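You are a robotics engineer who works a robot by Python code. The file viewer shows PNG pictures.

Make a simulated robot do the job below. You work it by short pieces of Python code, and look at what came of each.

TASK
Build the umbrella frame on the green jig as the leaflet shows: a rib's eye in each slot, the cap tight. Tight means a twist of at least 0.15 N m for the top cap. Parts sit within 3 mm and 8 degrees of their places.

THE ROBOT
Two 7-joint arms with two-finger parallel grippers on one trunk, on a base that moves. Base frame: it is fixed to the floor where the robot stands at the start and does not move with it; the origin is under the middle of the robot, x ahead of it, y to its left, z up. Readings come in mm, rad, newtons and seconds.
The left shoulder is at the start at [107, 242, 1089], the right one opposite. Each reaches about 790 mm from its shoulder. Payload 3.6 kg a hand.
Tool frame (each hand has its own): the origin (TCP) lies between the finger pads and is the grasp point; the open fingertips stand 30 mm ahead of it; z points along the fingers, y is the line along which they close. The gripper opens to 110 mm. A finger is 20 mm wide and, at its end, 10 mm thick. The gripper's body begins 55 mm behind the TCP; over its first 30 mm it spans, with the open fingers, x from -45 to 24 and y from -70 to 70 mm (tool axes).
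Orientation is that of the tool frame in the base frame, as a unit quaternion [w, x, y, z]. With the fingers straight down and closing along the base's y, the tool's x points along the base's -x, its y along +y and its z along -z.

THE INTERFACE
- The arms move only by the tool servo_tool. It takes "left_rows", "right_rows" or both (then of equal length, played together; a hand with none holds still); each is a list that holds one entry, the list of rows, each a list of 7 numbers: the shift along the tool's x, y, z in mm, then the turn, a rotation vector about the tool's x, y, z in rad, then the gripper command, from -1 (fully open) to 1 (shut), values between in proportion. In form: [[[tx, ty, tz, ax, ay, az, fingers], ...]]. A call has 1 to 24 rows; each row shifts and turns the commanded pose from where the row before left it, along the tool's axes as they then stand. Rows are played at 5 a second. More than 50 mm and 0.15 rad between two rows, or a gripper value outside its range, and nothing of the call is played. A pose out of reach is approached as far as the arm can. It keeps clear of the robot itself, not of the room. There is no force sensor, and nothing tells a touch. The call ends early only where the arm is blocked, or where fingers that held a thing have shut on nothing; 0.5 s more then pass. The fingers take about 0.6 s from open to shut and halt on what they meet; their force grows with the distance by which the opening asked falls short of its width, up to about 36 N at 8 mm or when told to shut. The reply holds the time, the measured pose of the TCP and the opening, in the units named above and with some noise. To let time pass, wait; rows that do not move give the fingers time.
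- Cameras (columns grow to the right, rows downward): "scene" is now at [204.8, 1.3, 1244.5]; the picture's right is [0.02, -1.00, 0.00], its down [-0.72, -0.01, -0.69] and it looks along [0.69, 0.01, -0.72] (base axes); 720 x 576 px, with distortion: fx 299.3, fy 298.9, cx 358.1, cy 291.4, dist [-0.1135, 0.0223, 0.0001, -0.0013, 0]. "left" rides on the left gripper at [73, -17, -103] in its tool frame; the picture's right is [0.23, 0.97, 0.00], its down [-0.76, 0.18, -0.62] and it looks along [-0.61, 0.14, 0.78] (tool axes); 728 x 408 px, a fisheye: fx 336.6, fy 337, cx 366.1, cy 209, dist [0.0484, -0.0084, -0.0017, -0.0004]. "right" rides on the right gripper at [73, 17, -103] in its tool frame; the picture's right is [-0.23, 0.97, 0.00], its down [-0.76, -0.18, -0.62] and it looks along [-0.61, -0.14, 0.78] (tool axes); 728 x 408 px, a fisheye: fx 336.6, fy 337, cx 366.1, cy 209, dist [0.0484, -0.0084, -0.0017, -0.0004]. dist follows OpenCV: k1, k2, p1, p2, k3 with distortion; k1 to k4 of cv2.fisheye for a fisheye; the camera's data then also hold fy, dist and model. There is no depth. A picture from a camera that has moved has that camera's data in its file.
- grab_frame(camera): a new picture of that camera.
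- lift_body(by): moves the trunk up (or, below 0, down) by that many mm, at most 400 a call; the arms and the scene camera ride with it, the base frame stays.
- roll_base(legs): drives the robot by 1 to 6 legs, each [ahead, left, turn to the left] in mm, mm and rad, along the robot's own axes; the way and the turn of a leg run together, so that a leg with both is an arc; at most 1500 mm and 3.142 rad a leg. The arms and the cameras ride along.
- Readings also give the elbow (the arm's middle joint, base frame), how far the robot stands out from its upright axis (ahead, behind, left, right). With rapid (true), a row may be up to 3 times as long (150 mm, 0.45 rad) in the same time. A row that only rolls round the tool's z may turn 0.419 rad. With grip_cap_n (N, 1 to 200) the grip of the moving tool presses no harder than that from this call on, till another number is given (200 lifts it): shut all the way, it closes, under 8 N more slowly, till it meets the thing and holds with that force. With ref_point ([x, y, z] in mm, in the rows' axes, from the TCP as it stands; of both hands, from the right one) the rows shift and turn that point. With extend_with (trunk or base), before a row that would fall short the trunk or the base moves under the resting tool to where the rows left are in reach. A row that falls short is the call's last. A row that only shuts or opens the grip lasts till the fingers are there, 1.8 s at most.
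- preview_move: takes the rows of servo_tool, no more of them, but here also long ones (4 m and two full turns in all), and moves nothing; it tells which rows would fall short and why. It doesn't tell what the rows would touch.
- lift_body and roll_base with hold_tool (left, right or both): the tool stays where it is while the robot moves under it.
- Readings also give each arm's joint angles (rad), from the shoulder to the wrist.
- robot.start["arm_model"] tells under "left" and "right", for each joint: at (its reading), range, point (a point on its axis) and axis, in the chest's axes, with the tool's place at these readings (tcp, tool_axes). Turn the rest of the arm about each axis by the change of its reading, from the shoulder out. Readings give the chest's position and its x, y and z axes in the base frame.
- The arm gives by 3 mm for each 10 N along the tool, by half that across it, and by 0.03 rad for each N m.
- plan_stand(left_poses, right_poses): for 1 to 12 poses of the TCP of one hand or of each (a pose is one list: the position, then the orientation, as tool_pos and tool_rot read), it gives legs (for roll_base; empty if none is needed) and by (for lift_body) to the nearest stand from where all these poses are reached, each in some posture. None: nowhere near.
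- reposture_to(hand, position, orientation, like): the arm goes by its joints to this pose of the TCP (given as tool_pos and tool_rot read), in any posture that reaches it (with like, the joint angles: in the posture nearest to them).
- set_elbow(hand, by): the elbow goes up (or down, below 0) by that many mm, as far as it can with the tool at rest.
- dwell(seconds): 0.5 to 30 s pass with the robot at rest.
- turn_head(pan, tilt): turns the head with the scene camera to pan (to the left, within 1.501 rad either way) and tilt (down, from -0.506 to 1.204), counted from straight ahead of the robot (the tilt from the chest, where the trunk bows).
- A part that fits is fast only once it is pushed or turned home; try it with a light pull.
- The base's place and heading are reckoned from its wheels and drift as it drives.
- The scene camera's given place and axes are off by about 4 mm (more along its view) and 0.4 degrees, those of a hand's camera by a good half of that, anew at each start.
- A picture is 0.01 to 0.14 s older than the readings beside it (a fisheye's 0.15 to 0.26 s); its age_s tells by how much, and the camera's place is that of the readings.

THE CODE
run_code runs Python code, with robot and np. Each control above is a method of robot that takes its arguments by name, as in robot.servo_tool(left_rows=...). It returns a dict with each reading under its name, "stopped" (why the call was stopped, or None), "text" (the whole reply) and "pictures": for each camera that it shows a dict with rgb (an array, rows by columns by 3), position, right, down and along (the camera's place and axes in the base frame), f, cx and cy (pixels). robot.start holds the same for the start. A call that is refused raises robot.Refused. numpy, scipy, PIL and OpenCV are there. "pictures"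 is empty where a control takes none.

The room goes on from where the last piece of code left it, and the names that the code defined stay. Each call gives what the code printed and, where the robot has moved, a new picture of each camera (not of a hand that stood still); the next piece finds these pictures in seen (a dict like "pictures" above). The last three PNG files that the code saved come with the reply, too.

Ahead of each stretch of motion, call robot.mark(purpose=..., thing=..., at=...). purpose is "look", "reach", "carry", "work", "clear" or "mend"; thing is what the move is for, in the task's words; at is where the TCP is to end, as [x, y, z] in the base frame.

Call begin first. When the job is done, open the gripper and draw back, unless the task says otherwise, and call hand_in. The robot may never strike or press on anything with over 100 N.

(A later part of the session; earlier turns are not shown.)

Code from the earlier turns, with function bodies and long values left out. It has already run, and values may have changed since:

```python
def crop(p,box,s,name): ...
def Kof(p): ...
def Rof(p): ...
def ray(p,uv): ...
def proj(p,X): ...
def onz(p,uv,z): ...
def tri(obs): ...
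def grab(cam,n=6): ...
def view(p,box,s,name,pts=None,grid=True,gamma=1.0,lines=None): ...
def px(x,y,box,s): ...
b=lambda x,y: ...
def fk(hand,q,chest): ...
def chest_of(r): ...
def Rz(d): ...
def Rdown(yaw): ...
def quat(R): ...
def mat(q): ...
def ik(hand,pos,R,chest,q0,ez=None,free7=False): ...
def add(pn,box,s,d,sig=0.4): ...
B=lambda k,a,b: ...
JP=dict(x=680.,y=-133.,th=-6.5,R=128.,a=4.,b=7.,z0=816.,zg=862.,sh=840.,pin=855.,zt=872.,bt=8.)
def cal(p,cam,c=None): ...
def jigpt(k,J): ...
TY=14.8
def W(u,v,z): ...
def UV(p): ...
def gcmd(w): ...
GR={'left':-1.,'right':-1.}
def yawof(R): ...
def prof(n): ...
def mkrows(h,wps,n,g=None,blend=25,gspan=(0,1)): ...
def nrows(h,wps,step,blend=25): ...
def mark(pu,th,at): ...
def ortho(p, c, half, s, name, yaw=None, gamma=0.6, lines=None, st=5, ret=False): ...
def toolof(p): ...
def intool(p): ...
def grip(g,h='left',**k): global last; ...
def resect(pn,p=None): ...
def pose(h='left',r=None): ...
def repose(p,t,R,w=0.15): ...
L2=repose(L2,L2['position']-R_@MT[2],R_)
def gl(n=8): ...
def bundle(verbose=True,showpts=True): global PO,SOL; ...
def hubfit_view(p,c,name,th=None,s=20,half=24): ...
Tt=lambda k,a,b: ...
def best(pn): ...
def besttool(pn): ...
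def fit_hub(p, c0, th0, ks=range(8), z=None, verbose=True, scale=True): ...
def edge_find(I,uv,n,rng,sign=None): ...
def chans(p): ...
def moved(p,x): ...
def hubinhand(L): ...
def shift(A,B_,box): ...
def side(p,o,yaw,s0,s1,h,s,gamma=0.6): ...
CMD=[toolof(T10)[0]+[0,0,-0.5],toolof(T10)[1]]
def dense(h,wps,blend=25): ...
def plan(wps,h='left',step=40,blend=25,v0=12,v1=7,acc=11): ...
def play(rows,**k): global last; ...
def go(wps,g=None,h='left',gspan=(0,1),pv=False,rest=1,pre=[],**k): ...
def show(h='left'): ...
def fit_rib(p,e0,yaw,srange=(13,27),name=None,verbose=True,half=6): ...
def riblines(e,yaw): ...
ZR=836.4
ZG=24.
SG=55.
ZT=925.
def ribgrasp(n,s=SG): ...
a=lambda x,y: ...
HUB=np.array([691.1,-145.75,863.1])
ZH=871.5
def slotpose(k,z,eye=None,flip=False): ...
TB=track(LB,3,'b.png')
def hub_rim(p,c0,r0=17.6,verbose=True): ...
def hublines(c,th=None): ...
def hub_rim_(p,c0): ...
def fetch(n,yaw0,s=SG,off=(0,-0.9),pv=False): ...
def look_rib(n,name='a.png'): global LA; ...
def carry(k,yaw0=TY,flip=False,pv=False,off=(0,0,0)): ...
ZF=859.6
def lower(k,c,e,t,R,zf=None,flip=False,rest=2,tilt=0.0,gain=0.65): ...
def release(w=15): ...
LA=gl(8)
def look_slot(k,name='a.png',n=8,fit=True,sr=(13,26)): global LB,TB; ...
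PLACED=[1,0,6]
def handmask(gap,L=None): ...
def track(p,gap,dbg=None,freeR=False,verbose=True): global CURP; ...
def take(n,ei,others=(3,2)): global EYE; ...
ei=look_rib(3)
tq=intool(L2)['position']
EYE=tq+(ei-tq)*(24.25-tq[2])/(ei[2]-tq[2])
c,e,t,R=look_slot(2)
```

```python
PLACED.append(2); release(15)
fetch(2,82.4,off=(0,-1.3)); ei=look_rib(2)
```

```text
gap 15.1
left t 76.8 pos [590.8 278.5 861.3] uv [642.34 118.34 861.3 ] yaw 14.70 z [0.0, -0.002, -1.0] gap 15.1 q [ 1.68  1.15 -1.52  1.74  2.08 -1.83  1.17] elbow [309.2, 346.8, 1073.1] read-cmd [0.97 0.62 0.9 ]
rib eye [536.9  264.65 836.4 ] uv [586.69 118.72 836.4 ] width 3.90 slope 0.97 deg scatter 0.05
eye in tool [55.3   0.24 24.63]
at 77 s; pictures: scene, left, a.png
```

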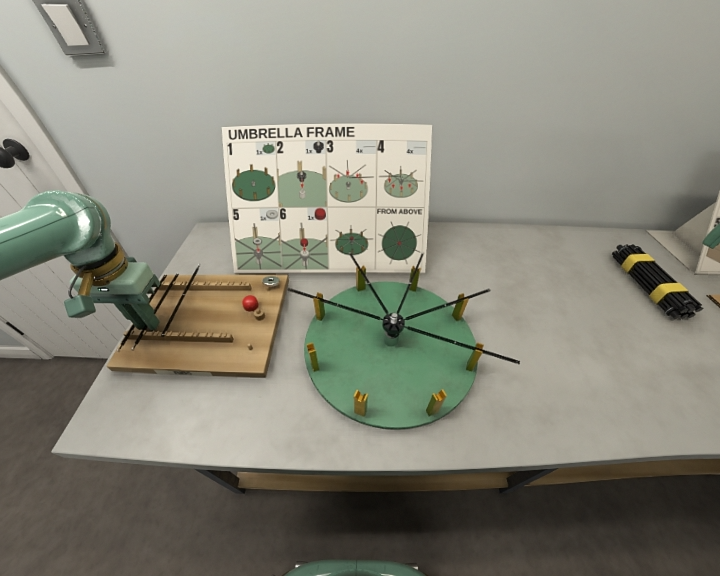

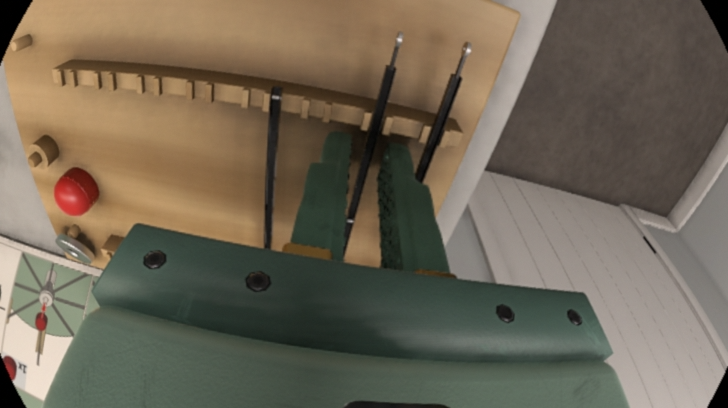

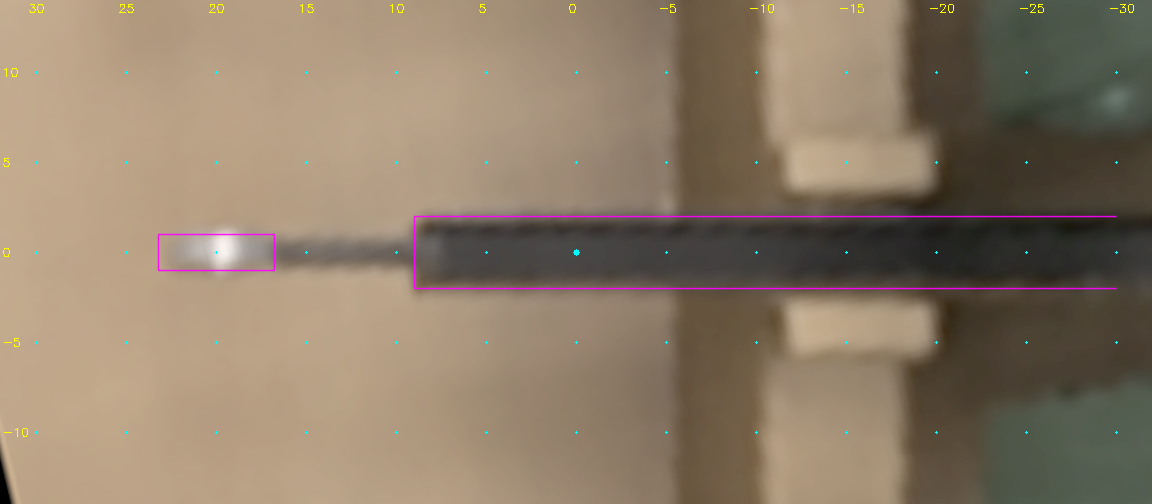

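```python
def go_long(w,rest,pv=False,**k):
    n=len(plan(w,step=41.5,blend=22)[0])
    if pv: print('rows',n); return go(w,pv=True,step=41.5,blend=22)
    if n+rest>24:
        m=len(w)//2; go(w[:m],rest=0,step=41.5,blend=22,v1=50); go(w[m:],rest=rest,step=41.5,blend=22,v0=45,**k)
    else: go(w,rest=rest,step=41.5,blend=22,**k)
def carry(k,yaw0=TY,flip=False,pv=False,off=(0,0,0)):
    th=JP['th']+45*k+(180 if flip else 0); p=CMD[0]; q,R=slotpose(k,ZH,flip=flip); q=q+off
    if not pv: mark('carry','rib: eye into its slot in the hub',slotpose(k,ZF,flip=flip)[0])
    a_=np.r_[p[:2],ZT-5]; b_=np.r_[q[:2],ZT-5]; m=1 if abs(th-yaw0)<120 else 2
    w=[(a_,CMD[1])]+[(a_+(b_-a_)*(i+1)/m,Rdown(yaw0+(th-yaw0)*(i+1)/m)) for i in range(m)]+[(q,R)]
    return go_long(w,2,pv)
def fetch(n,yaw0,s=SG,off=(0,-1.3),pv=False):
    gp=ribgrasp(n,s)+W(off[0],off[1],0); p=CMD[0]
    if not pv: mark('reach','rib',gp)
    a_=np.r_[p[:2],ZT-3]; b_=np.r_[gp[:2],ZT-8]; m=1 if abs(TY-yaw0)<120 else 2
    w=[(a_,CMD[1])]+[(a_+(b_-a_)*(i+1)/m,Rdown(yaw0+(TY-yaw0)*(i+1)/m)) for i in range(m)]+[(gp,Rdown(TY))]
    return go_long(w,1,pv)
take(2,ei,())
HUB[:2]=[690.9,-145.8]
carry(-3,pv=True)
carry(-3,off=(-0.2,0.5,0)); c,e,t,R=look_slot(-3)
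```

```text
left t 77.3 pos [591.2 278.7 861.2] uv [642.78 118.43 861.2 ] yaw 14.70 z [0.0, -0.002, -1.0] gap 2.7 q [ 1.68  1.15 -1.52  1.74  2.08 -1.83  1.17] elbow [310.3, 345.9, 1070.8] read-cmd [1.37 0.82 0.8 ]
rib eye [537.65 264.77 836.4 ] uv [587.45 118.64 836.4 ] width 3.80 slope 0.09 deg scatter 0.03
eye in tool [54.97  0.07 24.53]
EYE [55.01  0.04 24.25]
rows 25
25 every row is in reach
left t 80.5 pos [613.9  46.8 921.4] uv [ 605.49 -111.57  921.4 ] yaw -64.01 z [-0.002, -0.003, -1.0] gap 2.7 q [ 1.75  0.68 -1.42  1.96  2.27 -2.09  0.62] elbow [440.3, 274.4, 1074.9] read-cmd [0.28 0.83 1.4 ]
left t 83.8 pos [ 639.  -185.8  896.6] uv [ 570.34 -342.87  896.6 ] yaw -142.30 z [0.0, 0.0, -1.0] gap 2.7 q [ 1.53 -0.06 -1.28  1.56  2.16 -2.38 -0.31] elbow [531.1, 71.4, 1012.3] read-cmd [1.58 0.13 0.85]
track n 81 77 med 0.10 tool [ 638.56 -186.44  896.48] z [-0.0023, -0.0002, -1.0] yaw -142.50 -read [-0.44 -0.64 -0.12] [-0.   -0.28]
hub rim [ 691.47 -146.18  863.1 ] r 18.15 n 68 med 0.05
eye in tool [55.23  0.04 24.25] eye rel hub (r,t,z) [11.3  -0.24  9.03] z 872.13 by grasp [11.52 -0.24  9.03] yaw err 0.14 actual-cmd [ 1.14 -0.51  0.73] [-0.17  2.33  2.45]
at 84 s; pictures: scene, left, a.png
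```

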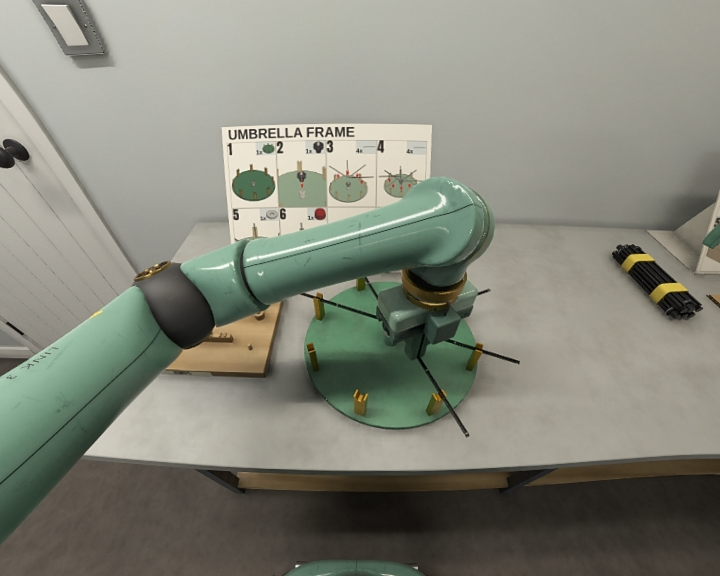

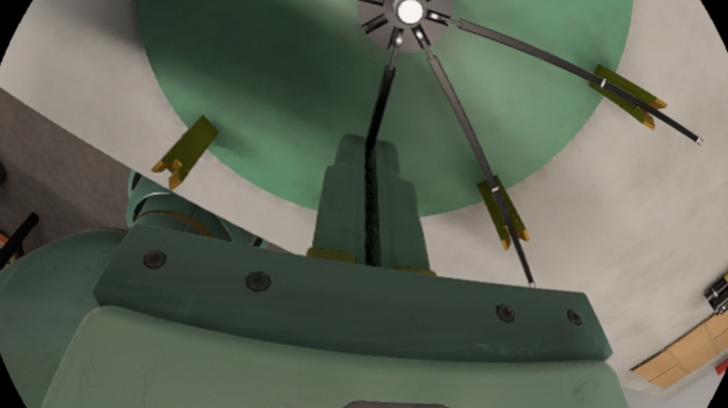

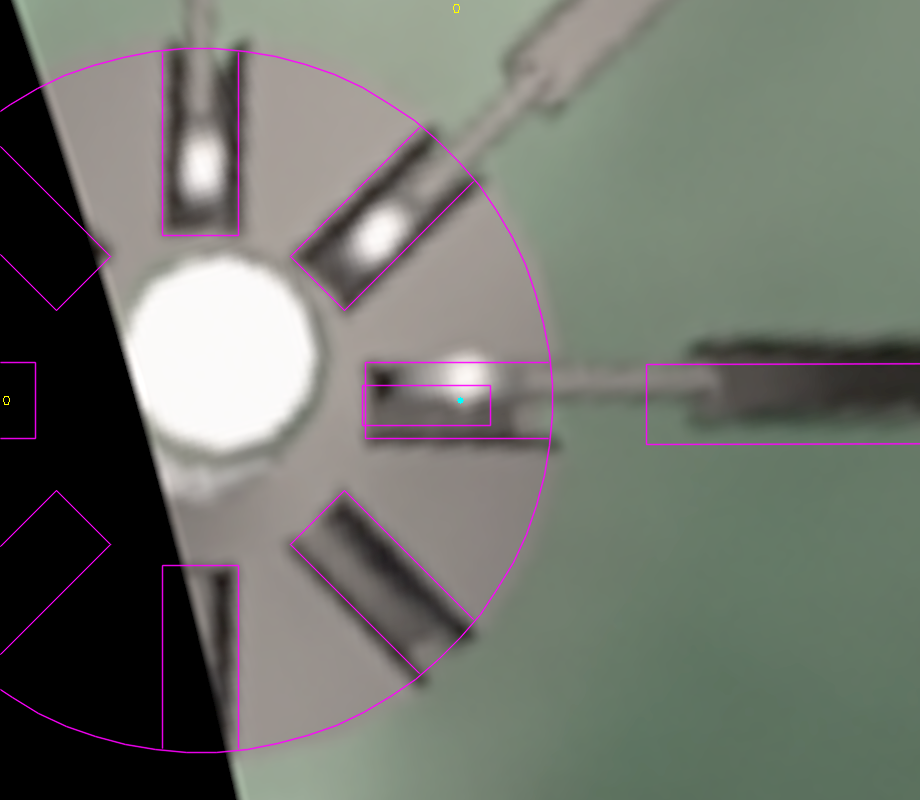

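```python
lower(-3,c,e,t,R,gain=0.5,zf=859.8); c,e,t,R=look_slot(-3)
```

```text
left t 85.3 pos [ 638.2 -184.   884.8] uv [ 570.02 -340.92  884.8 ] yaw -142.30 z [0.0, 0.0, -1.0] gap 2.7 q [ 1.5  -0.06 -1.28  1.55  2.12 -2.37 -0.33] elbow [530.5, 71.9, 1001.9] read-cmd [1.04 2.18 1.38]
track n 82 69 med 0.11 tool [ 638.04 -186.82  885.02] z [-0.0023, 0.0013, -1.0] yaw -142.61 -read [-0.16 -2.82  0.22] [-0.  -0.3]
hub rim [ 691.66 -146.43  863.1 ] r 18.15 n 69 med 0.03
eye in tool [55.26  0.14 24.25] eye rel hub (r,t,z) [11.89 -0.38 -2.39] z 860.71 by grasp [12.14 -0.48 -2.39] yaw err 0.03 actual-cmd [ 0.88 -0.64  1.6 ] [1.3  2.25 2.02]
at 85 s; pictures: scene, left, a.png
```

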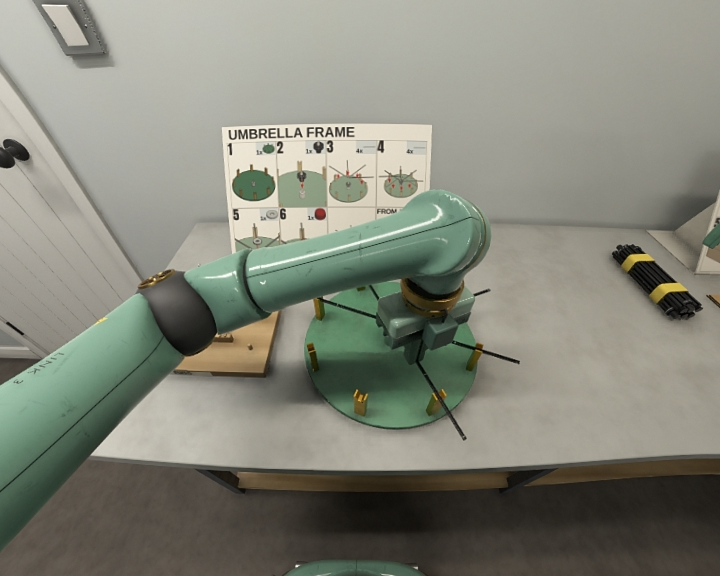

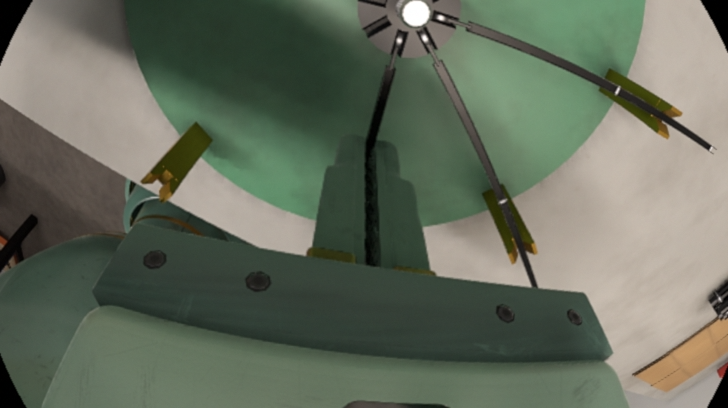

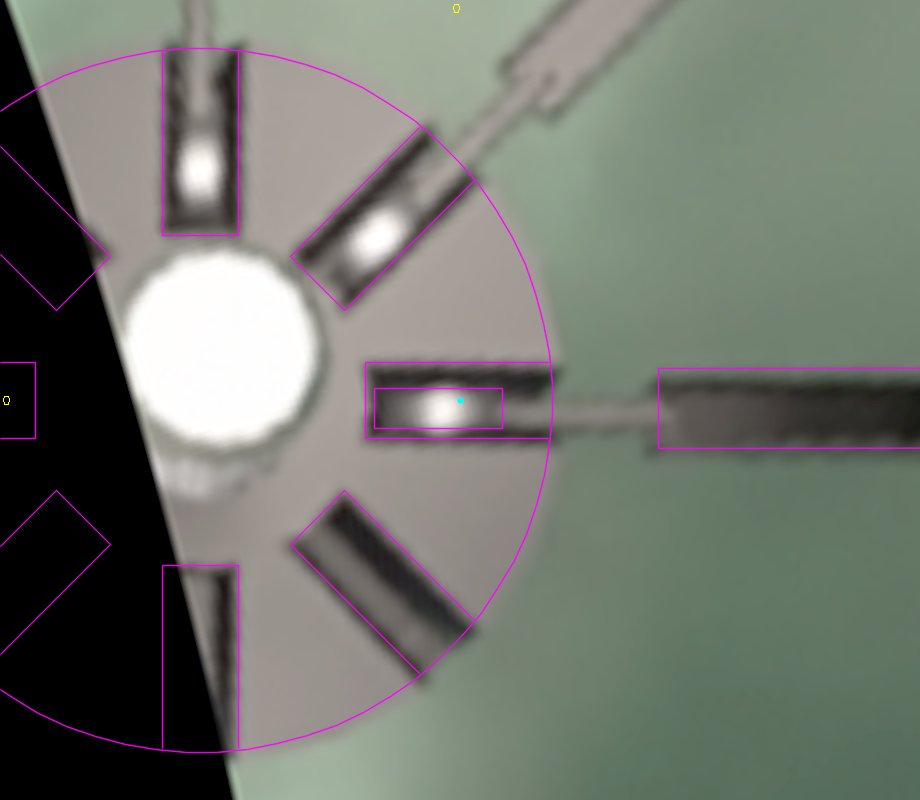

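```python
PLACED.append(5); release(15)
fetch(1,-142.6,s=57.5); ei=look_rib(1)
```

```text
gap 15.0
left t 89.1 pos [610.3  57.6 919.4] uv [ 604.77 -100.21  919.4 ] yaw -63.50 z [0.001, -0.003, -1.0] gap 15.0 q [ 1.75  0.71 -1.41  1.97  2.28 -2.09  0.6 ] elbow [428.4, 284.2, 1072.6] read-cmd [ 0.57 -0.24 -0.1 ]
left t 92.3 pos [581.8 302.1 860. ] uv [639.67 143.46 860.  ] yaw 14.82 z [0.002, -0.004, -1.0] gap 15.0 q [ 1.65  1.19 -1.48  1.71  2.08 -1.83  1.1 ] elbow [294.7, 349.0, 1068.7] read-cmd [-0.51  0.25 -0.4 ]
rib eye [525.68 288.55 836.4 ] uv [581.95 144.69 836.4 ] width 3.95 slope -0.05 deg scatter 0.02
eye in tool [57.46  1.27 23.38]
at 92 s; pictures: scene, left, a.png
```

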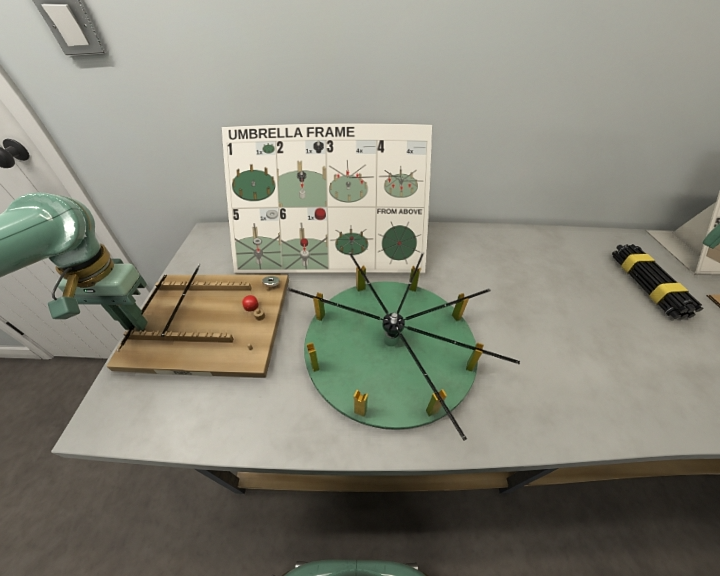

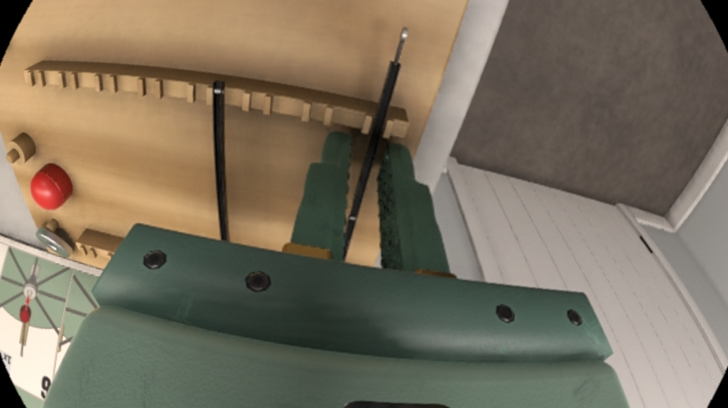

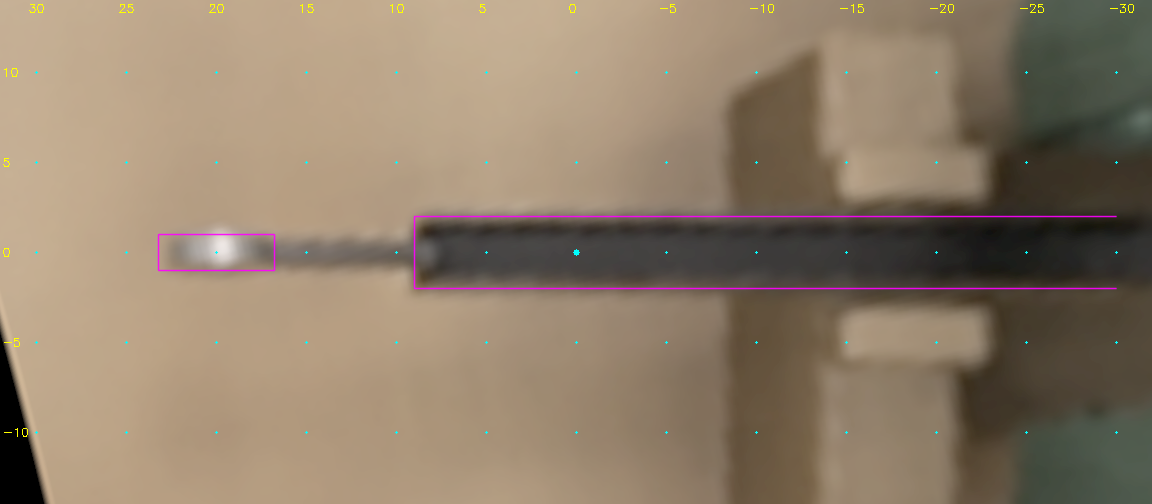

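```python
take(1,ei,())
LA1=LA; cA=cal(LA,'left')
ortho(cA,W(660,90,ZR),(55,60),9,'b.png')
SB=grab('scene',6); ortho(cal(SB,'scene'),W(720,90,ZR),(110,70),4.5,'c.png',st=10)
HUB[:2]=[691.3,-146.2]
carry(-4,pv=True)
carry(-4,off=(-0.5,0.3,0)); c,e,t,R=look_slot(-4)
```

```text
left t 93.0 pos [581.6 303.  859.8] uv [639.7  144.38 859.8 ] yaw 14.82 z [0.002, -0.004, -1.0] gap 2.9 q [ 1.65  1.19 -1.48  1.71  2.08 -1.83  1.1 ] elbow [294.7, 349.0, 1068.7] read-cmd [-0.5   0.35 -0.6 ]
rib eye [526.18 288.42 836.4 ] uv [582.4  144.44 836.4 ] width 3.90 slope 0.21 deg scatter 0.03
eye in tool [57.24  0.04 23.36]
EYE [57.12  0.16 24.25]
rows 30
30 every row is in reach
left t 96.8 pos [601.7  83.7 920.1] uv [603.12 -72.78 920.1 ] yaw -85.95 z [-0.006, -0.0, -1.0] gap 2.9 q [ 1.68  0.78 -1.33  1.99  2.3  -2.17  0.2 ] elbow [415.3, 297.3, 1059.3] read-cmd [-0.5   0.65  0.1 ]
left t 100.5 pos [ 623.5 -137.5  895.9] uv [ 567.69 -292.21  895.9 ] yaw 172.78 z [-0.004, -0.004, -1.0] gap 2.9 q [ 1.51  0.1  -1.26  1.73  2.23 -2.41 -1.06] elbow [520.3, 123.9, 1002.0] read-cmd [ 1.19 -0.95  0.15]
track n 78 70 med 0.13 tool [ 622.87 -138.08  895.84] z [-0.0068, -0.0002, -1.0] yaw 172.54 -read [-0.63 -0.58 -0.06] [-0.   -0.29]
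hub rim [ 691.4  -146.56  863.1 ] r 18.18 n 58 med 0.04
eye in tool [57.12  0.21 24.25] eye rel hub (r,t,z) [12.09  0.77  8.11] z 871.21 by grasp [12.09  0.72  8.11] yaw err 0.18 actual-cmd [ 0.56 -1.53  0.09] [-0.23  6.77  3.16]
at 101 s; pictures: scene, left, b.png, c.png, a.png
```

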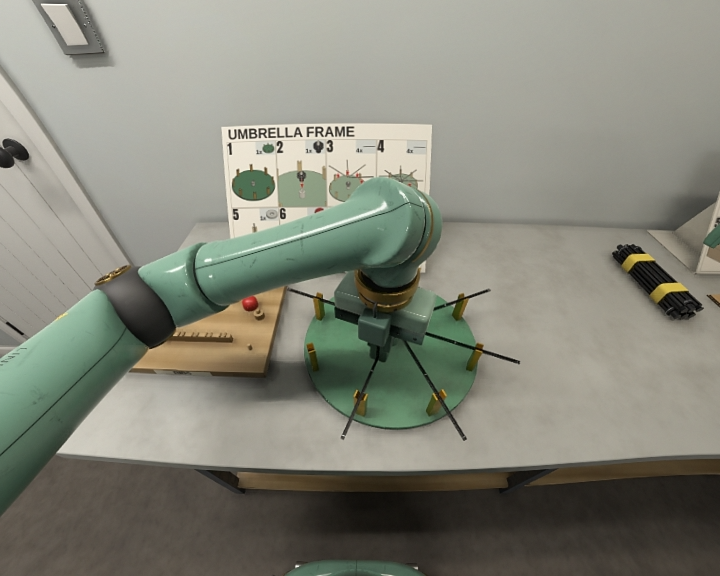

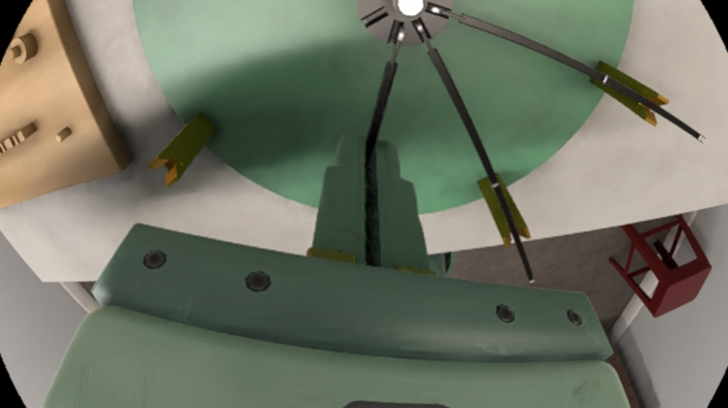

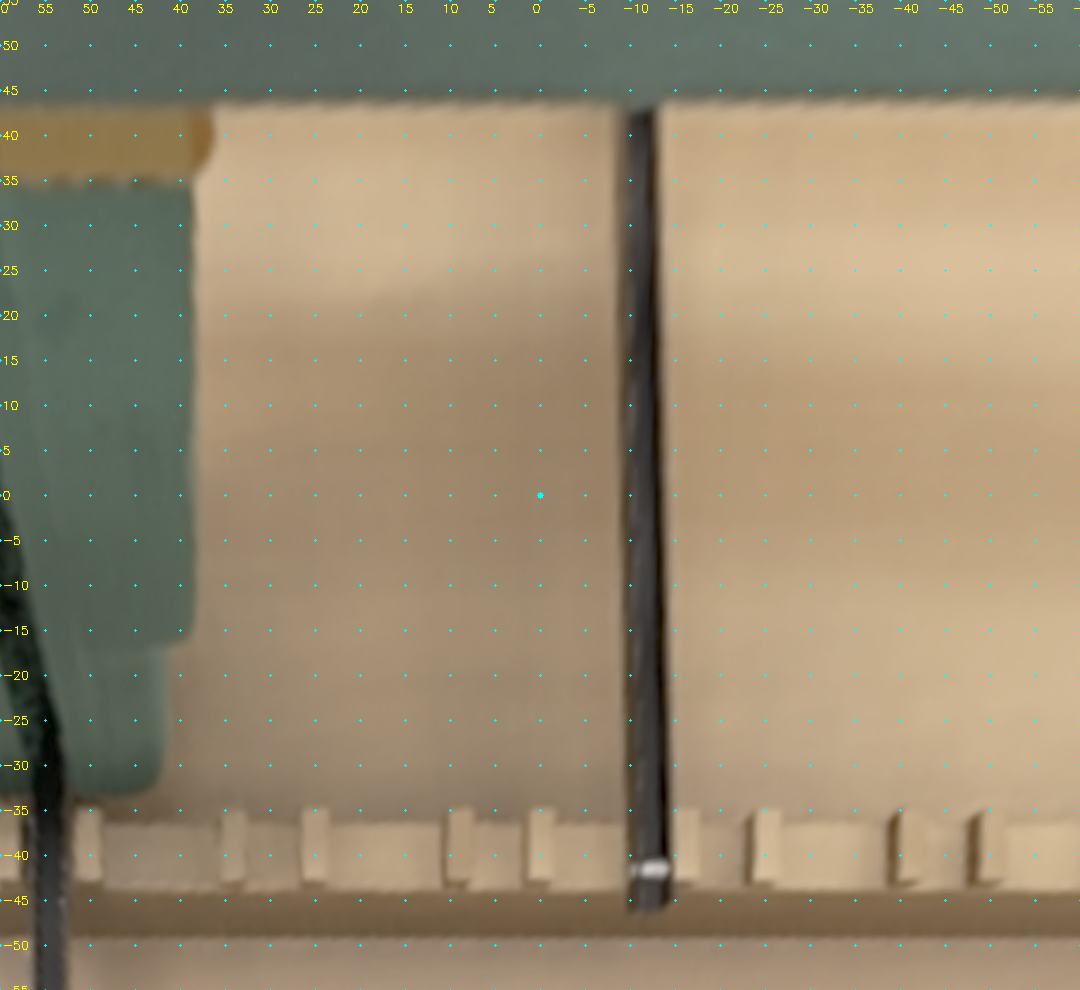

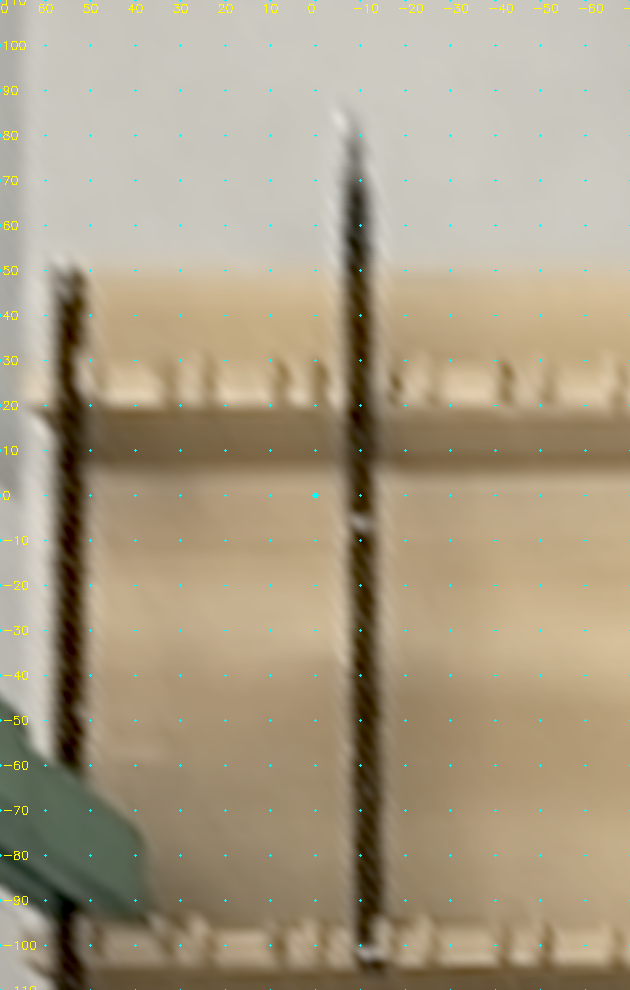

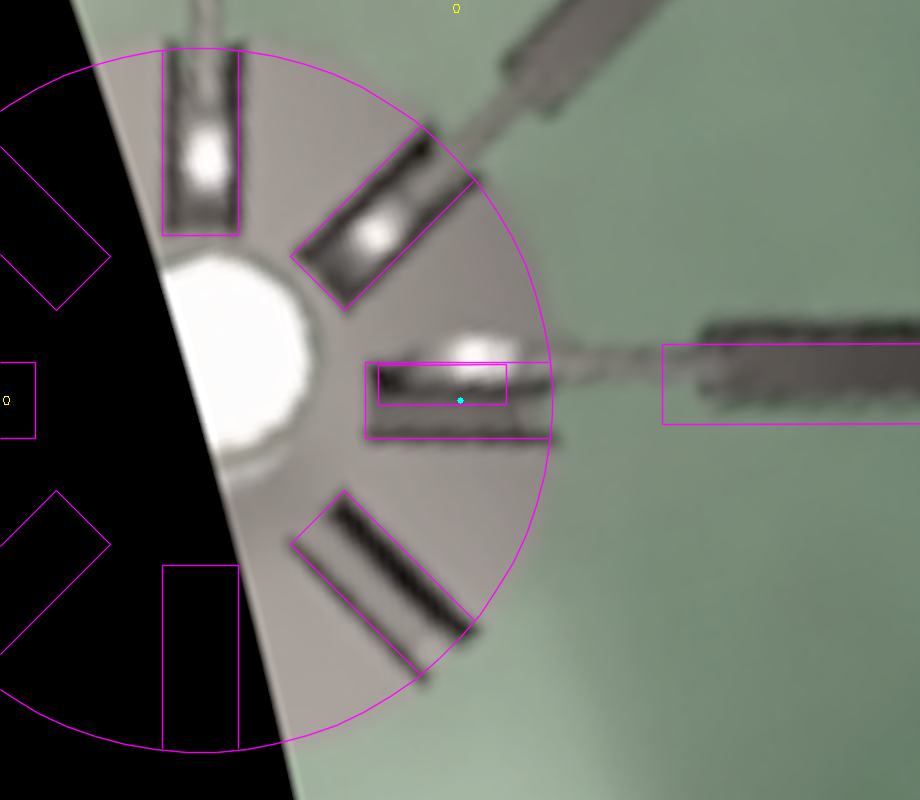

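```python
lower(-4,c,e,t,R,gain=0.5,zf=859.6); c,e,t,R=look_slot(-4)
```

```text
left t 101.8 pos [ 623.9 -135.2  883.5] uv [ 568.66 -290.09  883.5 ] yaw 172.20 z [-0.004, -0.004, -1.0] gap 2.9 q [ 1.48  0.1  -1.26  1.73  2.19 -2.41 -1.08] elbow [520.5, 123.0, 994.9] read-cmd [ 1.48  0.87 -0.64]
track n 80 68 med 0.12 tool [ 623.41 -137.31  884.18] z [-0.0079, 0.0006, -1.0] yaw 172.03 -read [-0.49 -2.11  0.68] [-0.   -0.36]
hub rim [ 691.36 -146.8   863.1 ] r 18.15 n 65 med 0.03
eye in tool [57.13  0.26 24.25] eye rel hub (r,t,z) [11.67  0.24 -3.62] z 859.48 by grasp [11.68  0.14 -3.62] yaw err -0.33 actual-cmd [ 0.99 -1.25  0.04] [ 0.55  7.89 -3.92]
at 102 s; pictures: scene, left, a.png
```

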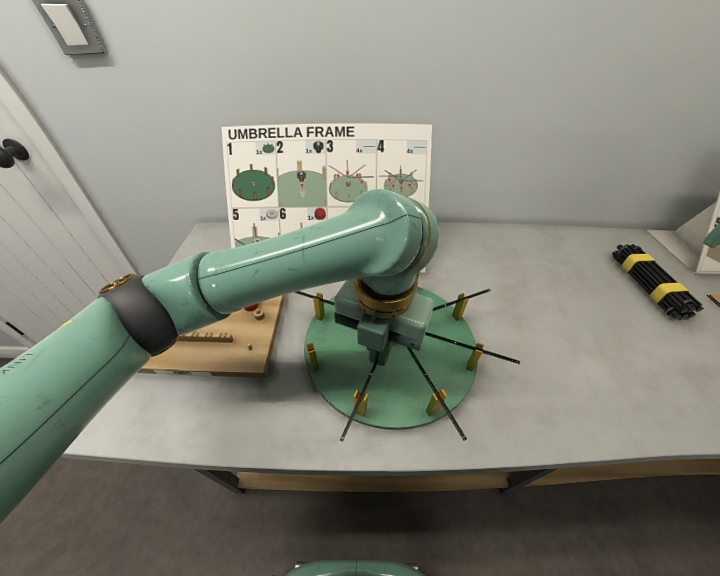

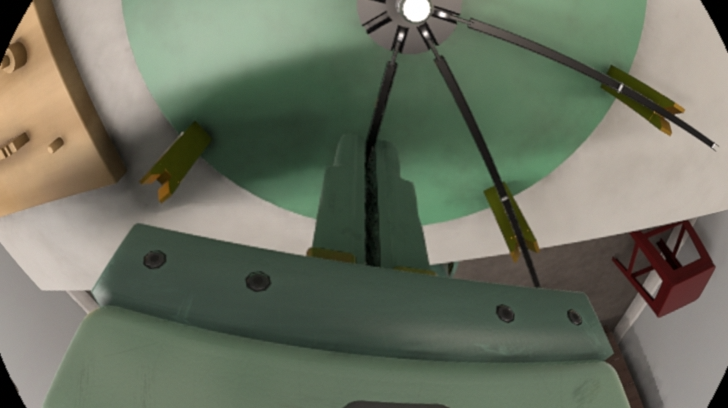

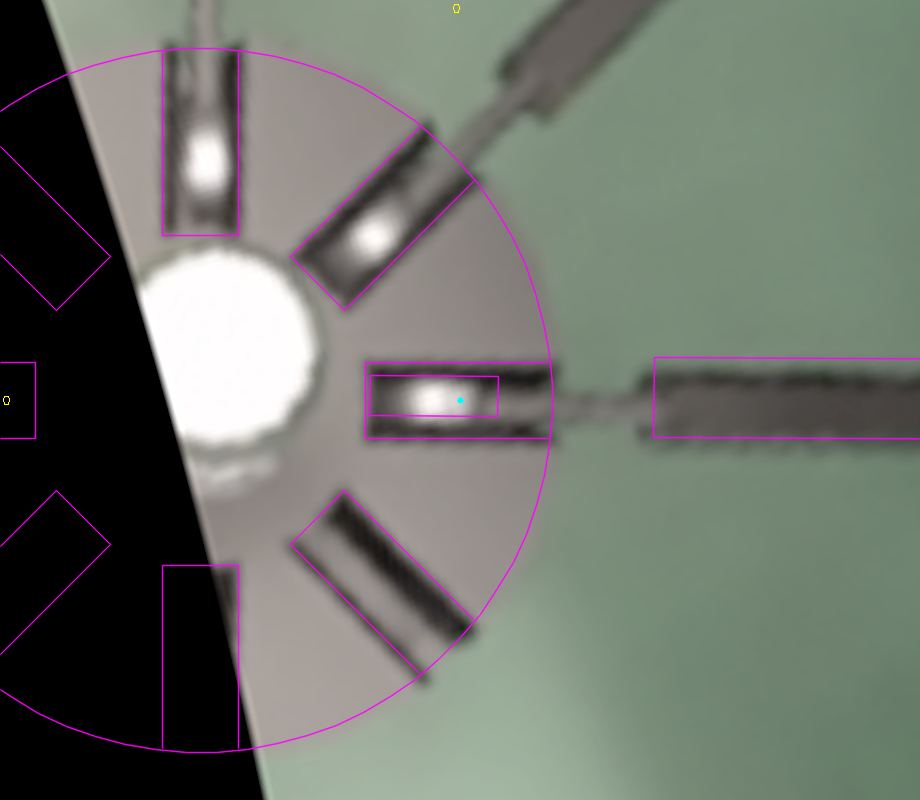

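```python
PLACED.append(4); release(18)
YS=TY-180+0.8; gp=W(764.0,79.6,ZR+ZG); p=CMD[0]
w=[(np.r_[p[:2],ZT-3],CMD[1]),(np.r_[gp[:2],ZT-8],Rdown(YS)),(gp,Rdown(YS))]
go_long(w,1,True)
mark('reach','rib',gp); go_long(w,1)
LA=gl(8); cA=cal(LA,'left'); t,R=toolof(LA); e=fit_rib(cA,W(801.5,80.5,ZR),YS,(13,22),'a.png'); ei=R.T@(e-t); print(ei)
```

```text
gap 17.6
rows 17
17 every row is in reach
left t 106.3 pos [718.6 272.5 858.4] uv [764.37  79.9  858.4 ] yaw -164.37 z [-0.004, -0.001, -1.0] gap 17.6 q [ 1.37  0.59 -0.79  1.1   1.84 -2.31 -1.98] elbow [434.7, 258.0, 992.3] read-cmd [ 0.28  0.38 -2.  ]
rib eye [756.43 283.18 836.4 ] uv [803.67  80.56 836.4 ] width 3.70 slope 1.53 deg scatter 0.09
[39.38  0.04 21.9 ]
at 106 s; pictures: scene, left, a.png
```

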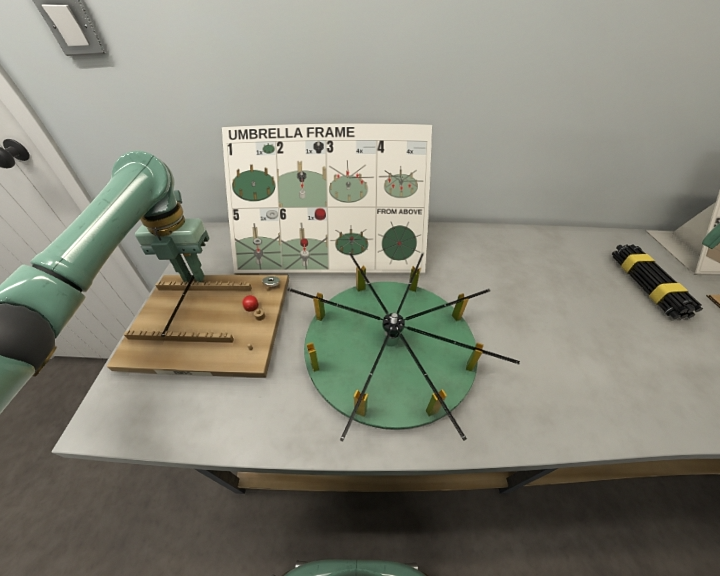

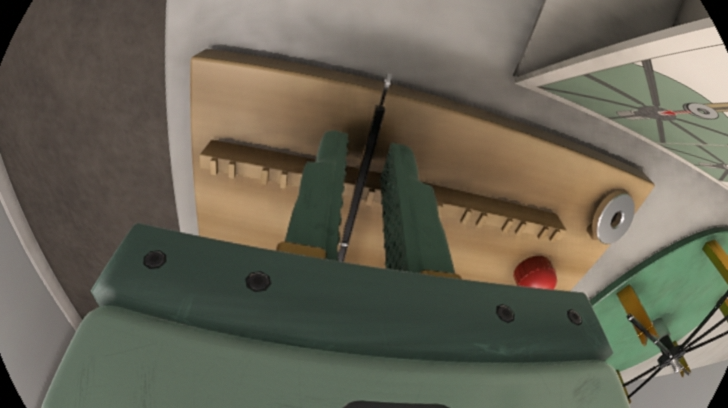

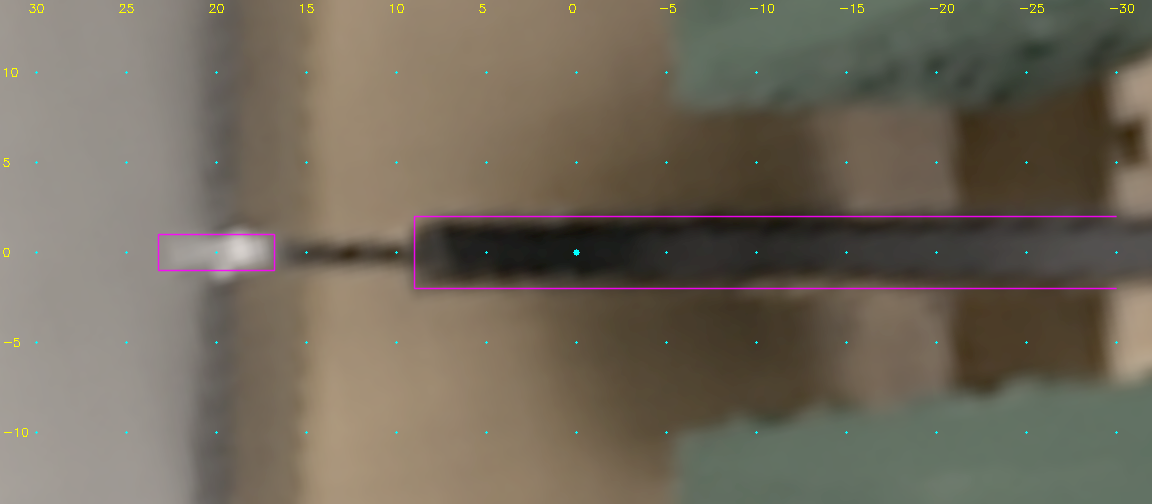

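```python
grip(1)
LA=gl(10); LW1=LA; cA=cal(LA,'left'); t,R=toolof(LA); e=fit_rib(cA,e,YS,(13,22),None); ei=R.T@(e-t); print(ei,LA['stated'][0])
ortho(cA,W(745,56,837.4),(15,110),6,'a.png',st=5)
ortho(cal(LA1,'left'),W(621,56,837.4),(15,110),6,'c.png',st=5)
view(LA,(570,170,660,260),11,'b.png',gamma=0.8)
```

```text
left t 106.9 pos [718.1 272.2 858.7] uv [763.81  79.73 858.7 ] yaw -164.37 z [-0.004, -0.001, -1.0] gap 2.7 q [ 1.37  0.59 -0.79  1.1   1.84 -2.31 -1.98] elbow [432.7, 259.4, 990.4] read-cmd [-0.22  0.08 -1.7 ]
rib eye [755.44 282.8  836.4 ] uv [802.61  80.44 836.4 ] width 3.60 slope 0.52 deg scatter 0.05
[38.89 -0.01 22.2 ] [717.99 272.97 859.13]
at 107 s; pictures: scene, left, a.png, c.png, b.png
```

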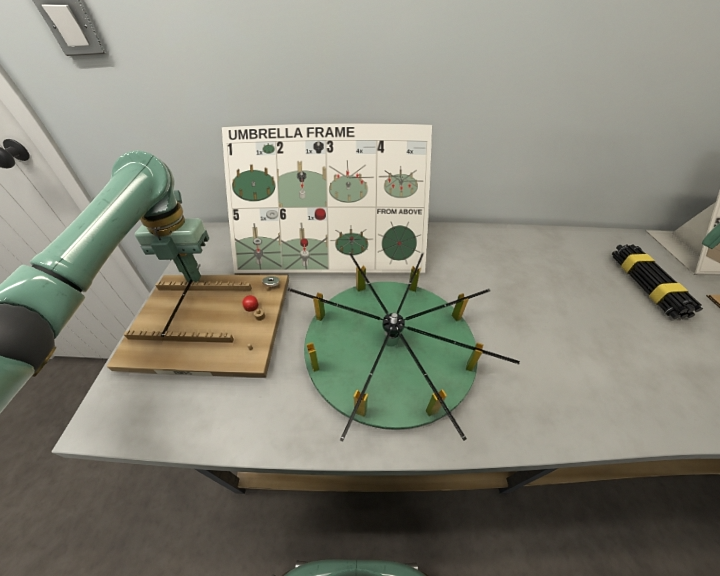

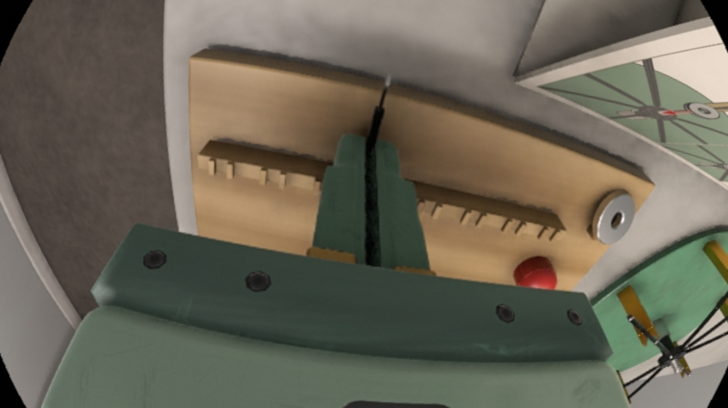

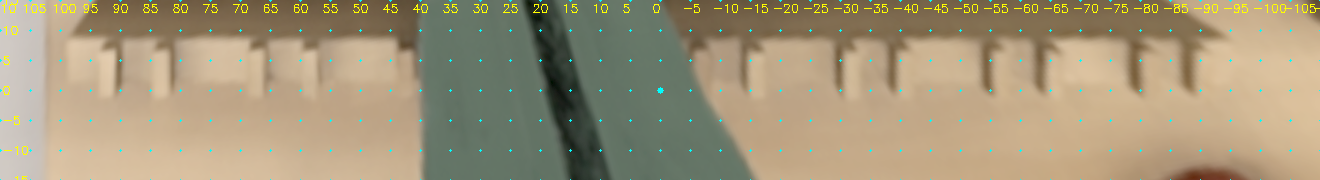

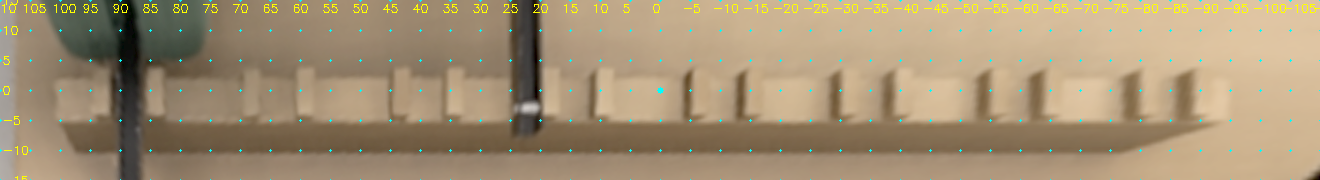

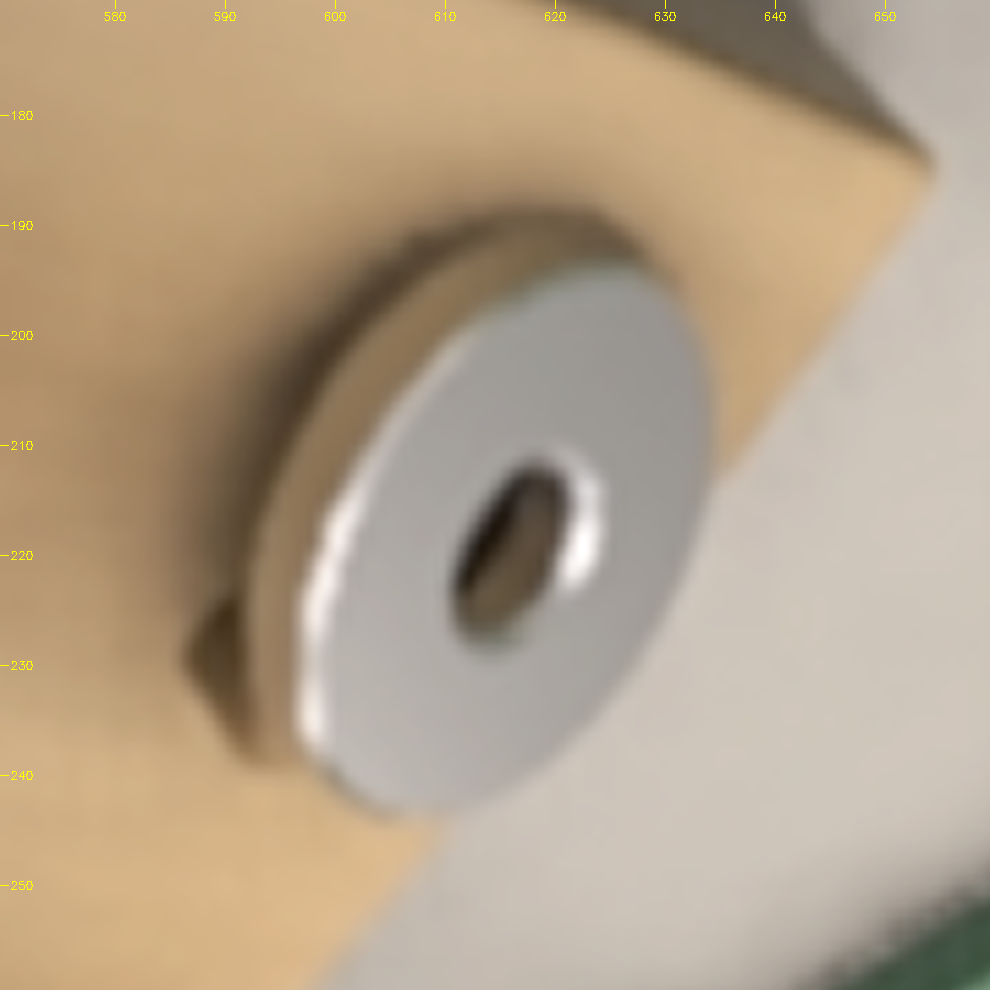

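```python
tq=intool(L2)['position']; EYE=tq+(ei-tq)*(24.2-tq[2])/(ei[2]-tq[2]); print(EYE)
HUB[:2]=[691.1,-146.5]
carry(-5,YS,pv=True)
carry(-5,YS,off=(-0.6,1.0,0)); c,e,t,R=look_slot(-5,sr=(13,21))
```

```text
[38.33  0.26 24.2 ]
rows 15
15 every row is in reach
left t 110.7 pos [ 661.1 -104.4  895.6] uv [ 612.5  -269.81  895.6 ] yaw 127.43 z [-0.004, -0.003, -1.0] gap 2.7 q [ 1.52  0.14 -1.23  1.62  2.19 -2.39 -2.02] elbow [517.9, 137.8, 1006.7] read-cmd [ 0.94  0.94 -0.1 ]
track n 88 62 med 0.15 tool [ 660.25 -105.74  896.54] z [-0.0037, -0.0021, -1.0] yaw 127.38 -read [-0.85 -1.34  0.94] [-0.   -0.62]
hub rim [ 691.24 -146.11  863.1 ] r 18.10 n 92 med 0.05
eye in tool [38.15  0.31 24.2 ] eye rel hub (r,t,z) [12.76  0.54  9.22] z 872.32 by grasp [12.58  0.49  9.22] yaw err 0.02 actual-cmd [ 0.08 -0.4   0.84] [-2.08  3.71  0.3 ]
at 111 s; pictures: scene, left, a.png
```

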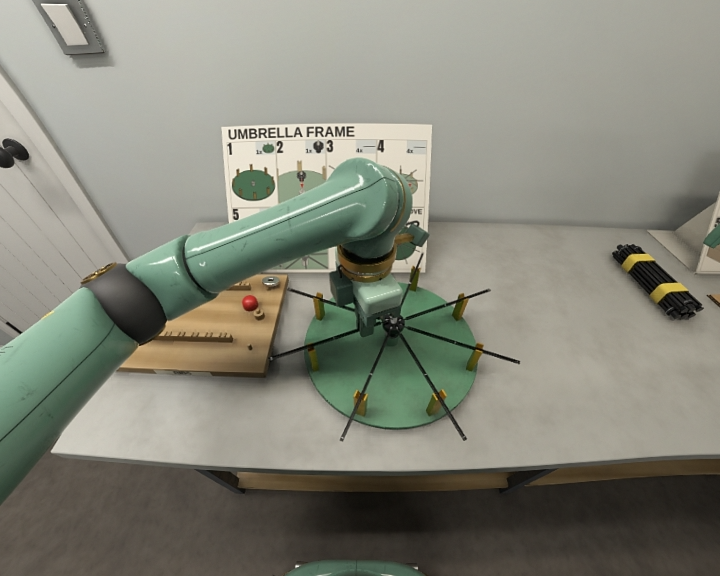

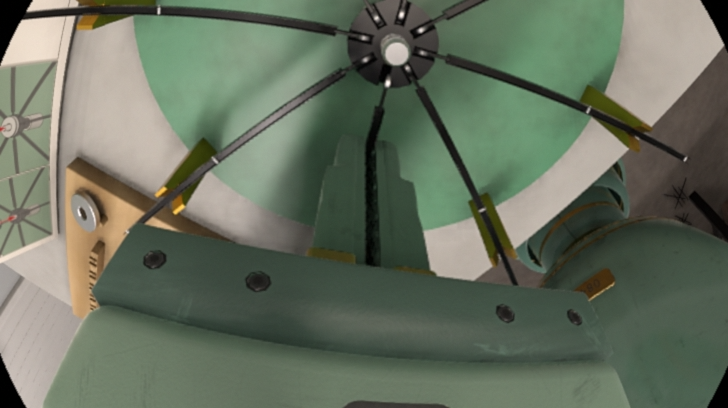

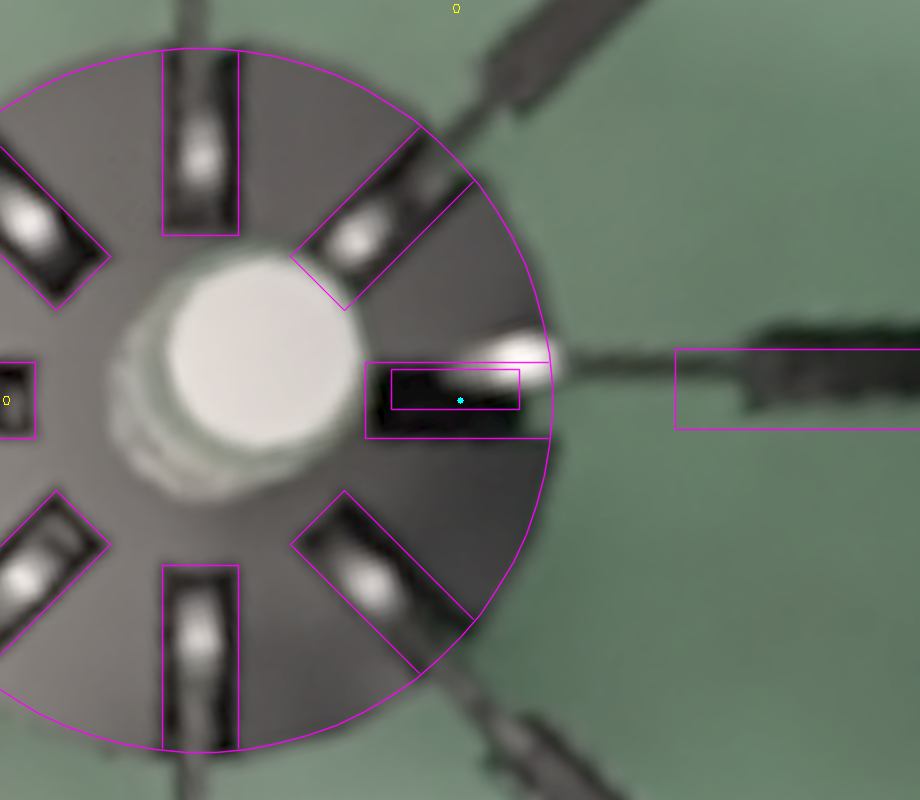

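```python
TW2=TB
lower(-5,c,e,t,R,gain=0.75,zf=859.9); c,e,t,R=look_slot(-5,sr=(13,21)); TW3=TB
view(TW2,(50,175,125,250),12,'b.png',gamma=0.8)
```

```text
left t 112.2 pos [ 661.9 -105.7  882.4] uv [ 612.94 -271.27  882.4 ] yaw 127.54 z [-0.004, -0.003, -1.0] gap 2.7 q [ 1.49  0.14 -1.22  1.61  2.15 -2.38 -2.04] elbow [515.6, 130.1, 998.5] read-cmd [ 1.06 -0.16 -0.88]
track n 88 73 med 0.14 tool [ 661.99 -105.48  883.93] z [-0.007, -0.0019, -1.0] yaw 127.51 -read [0.09 0.22 1.53] [ 0.  -0.5]
hub rim [ 691.51 -145.6   863.1 ] r 18.14 n 90 med 0.03
eye in tool [38.16  0.26 24.2 ] eye rel hub (r,t,z) [11.7  -0.56 -3.47] z 859.63 by grasp [11.53 -0.56 -3.47] yaw err 0.16 actual-cmd [1.16 0.06 0.65] [-1.93  7.    2.9 ]
at 112 s; pictures: scene, left, a.png, b.png
```

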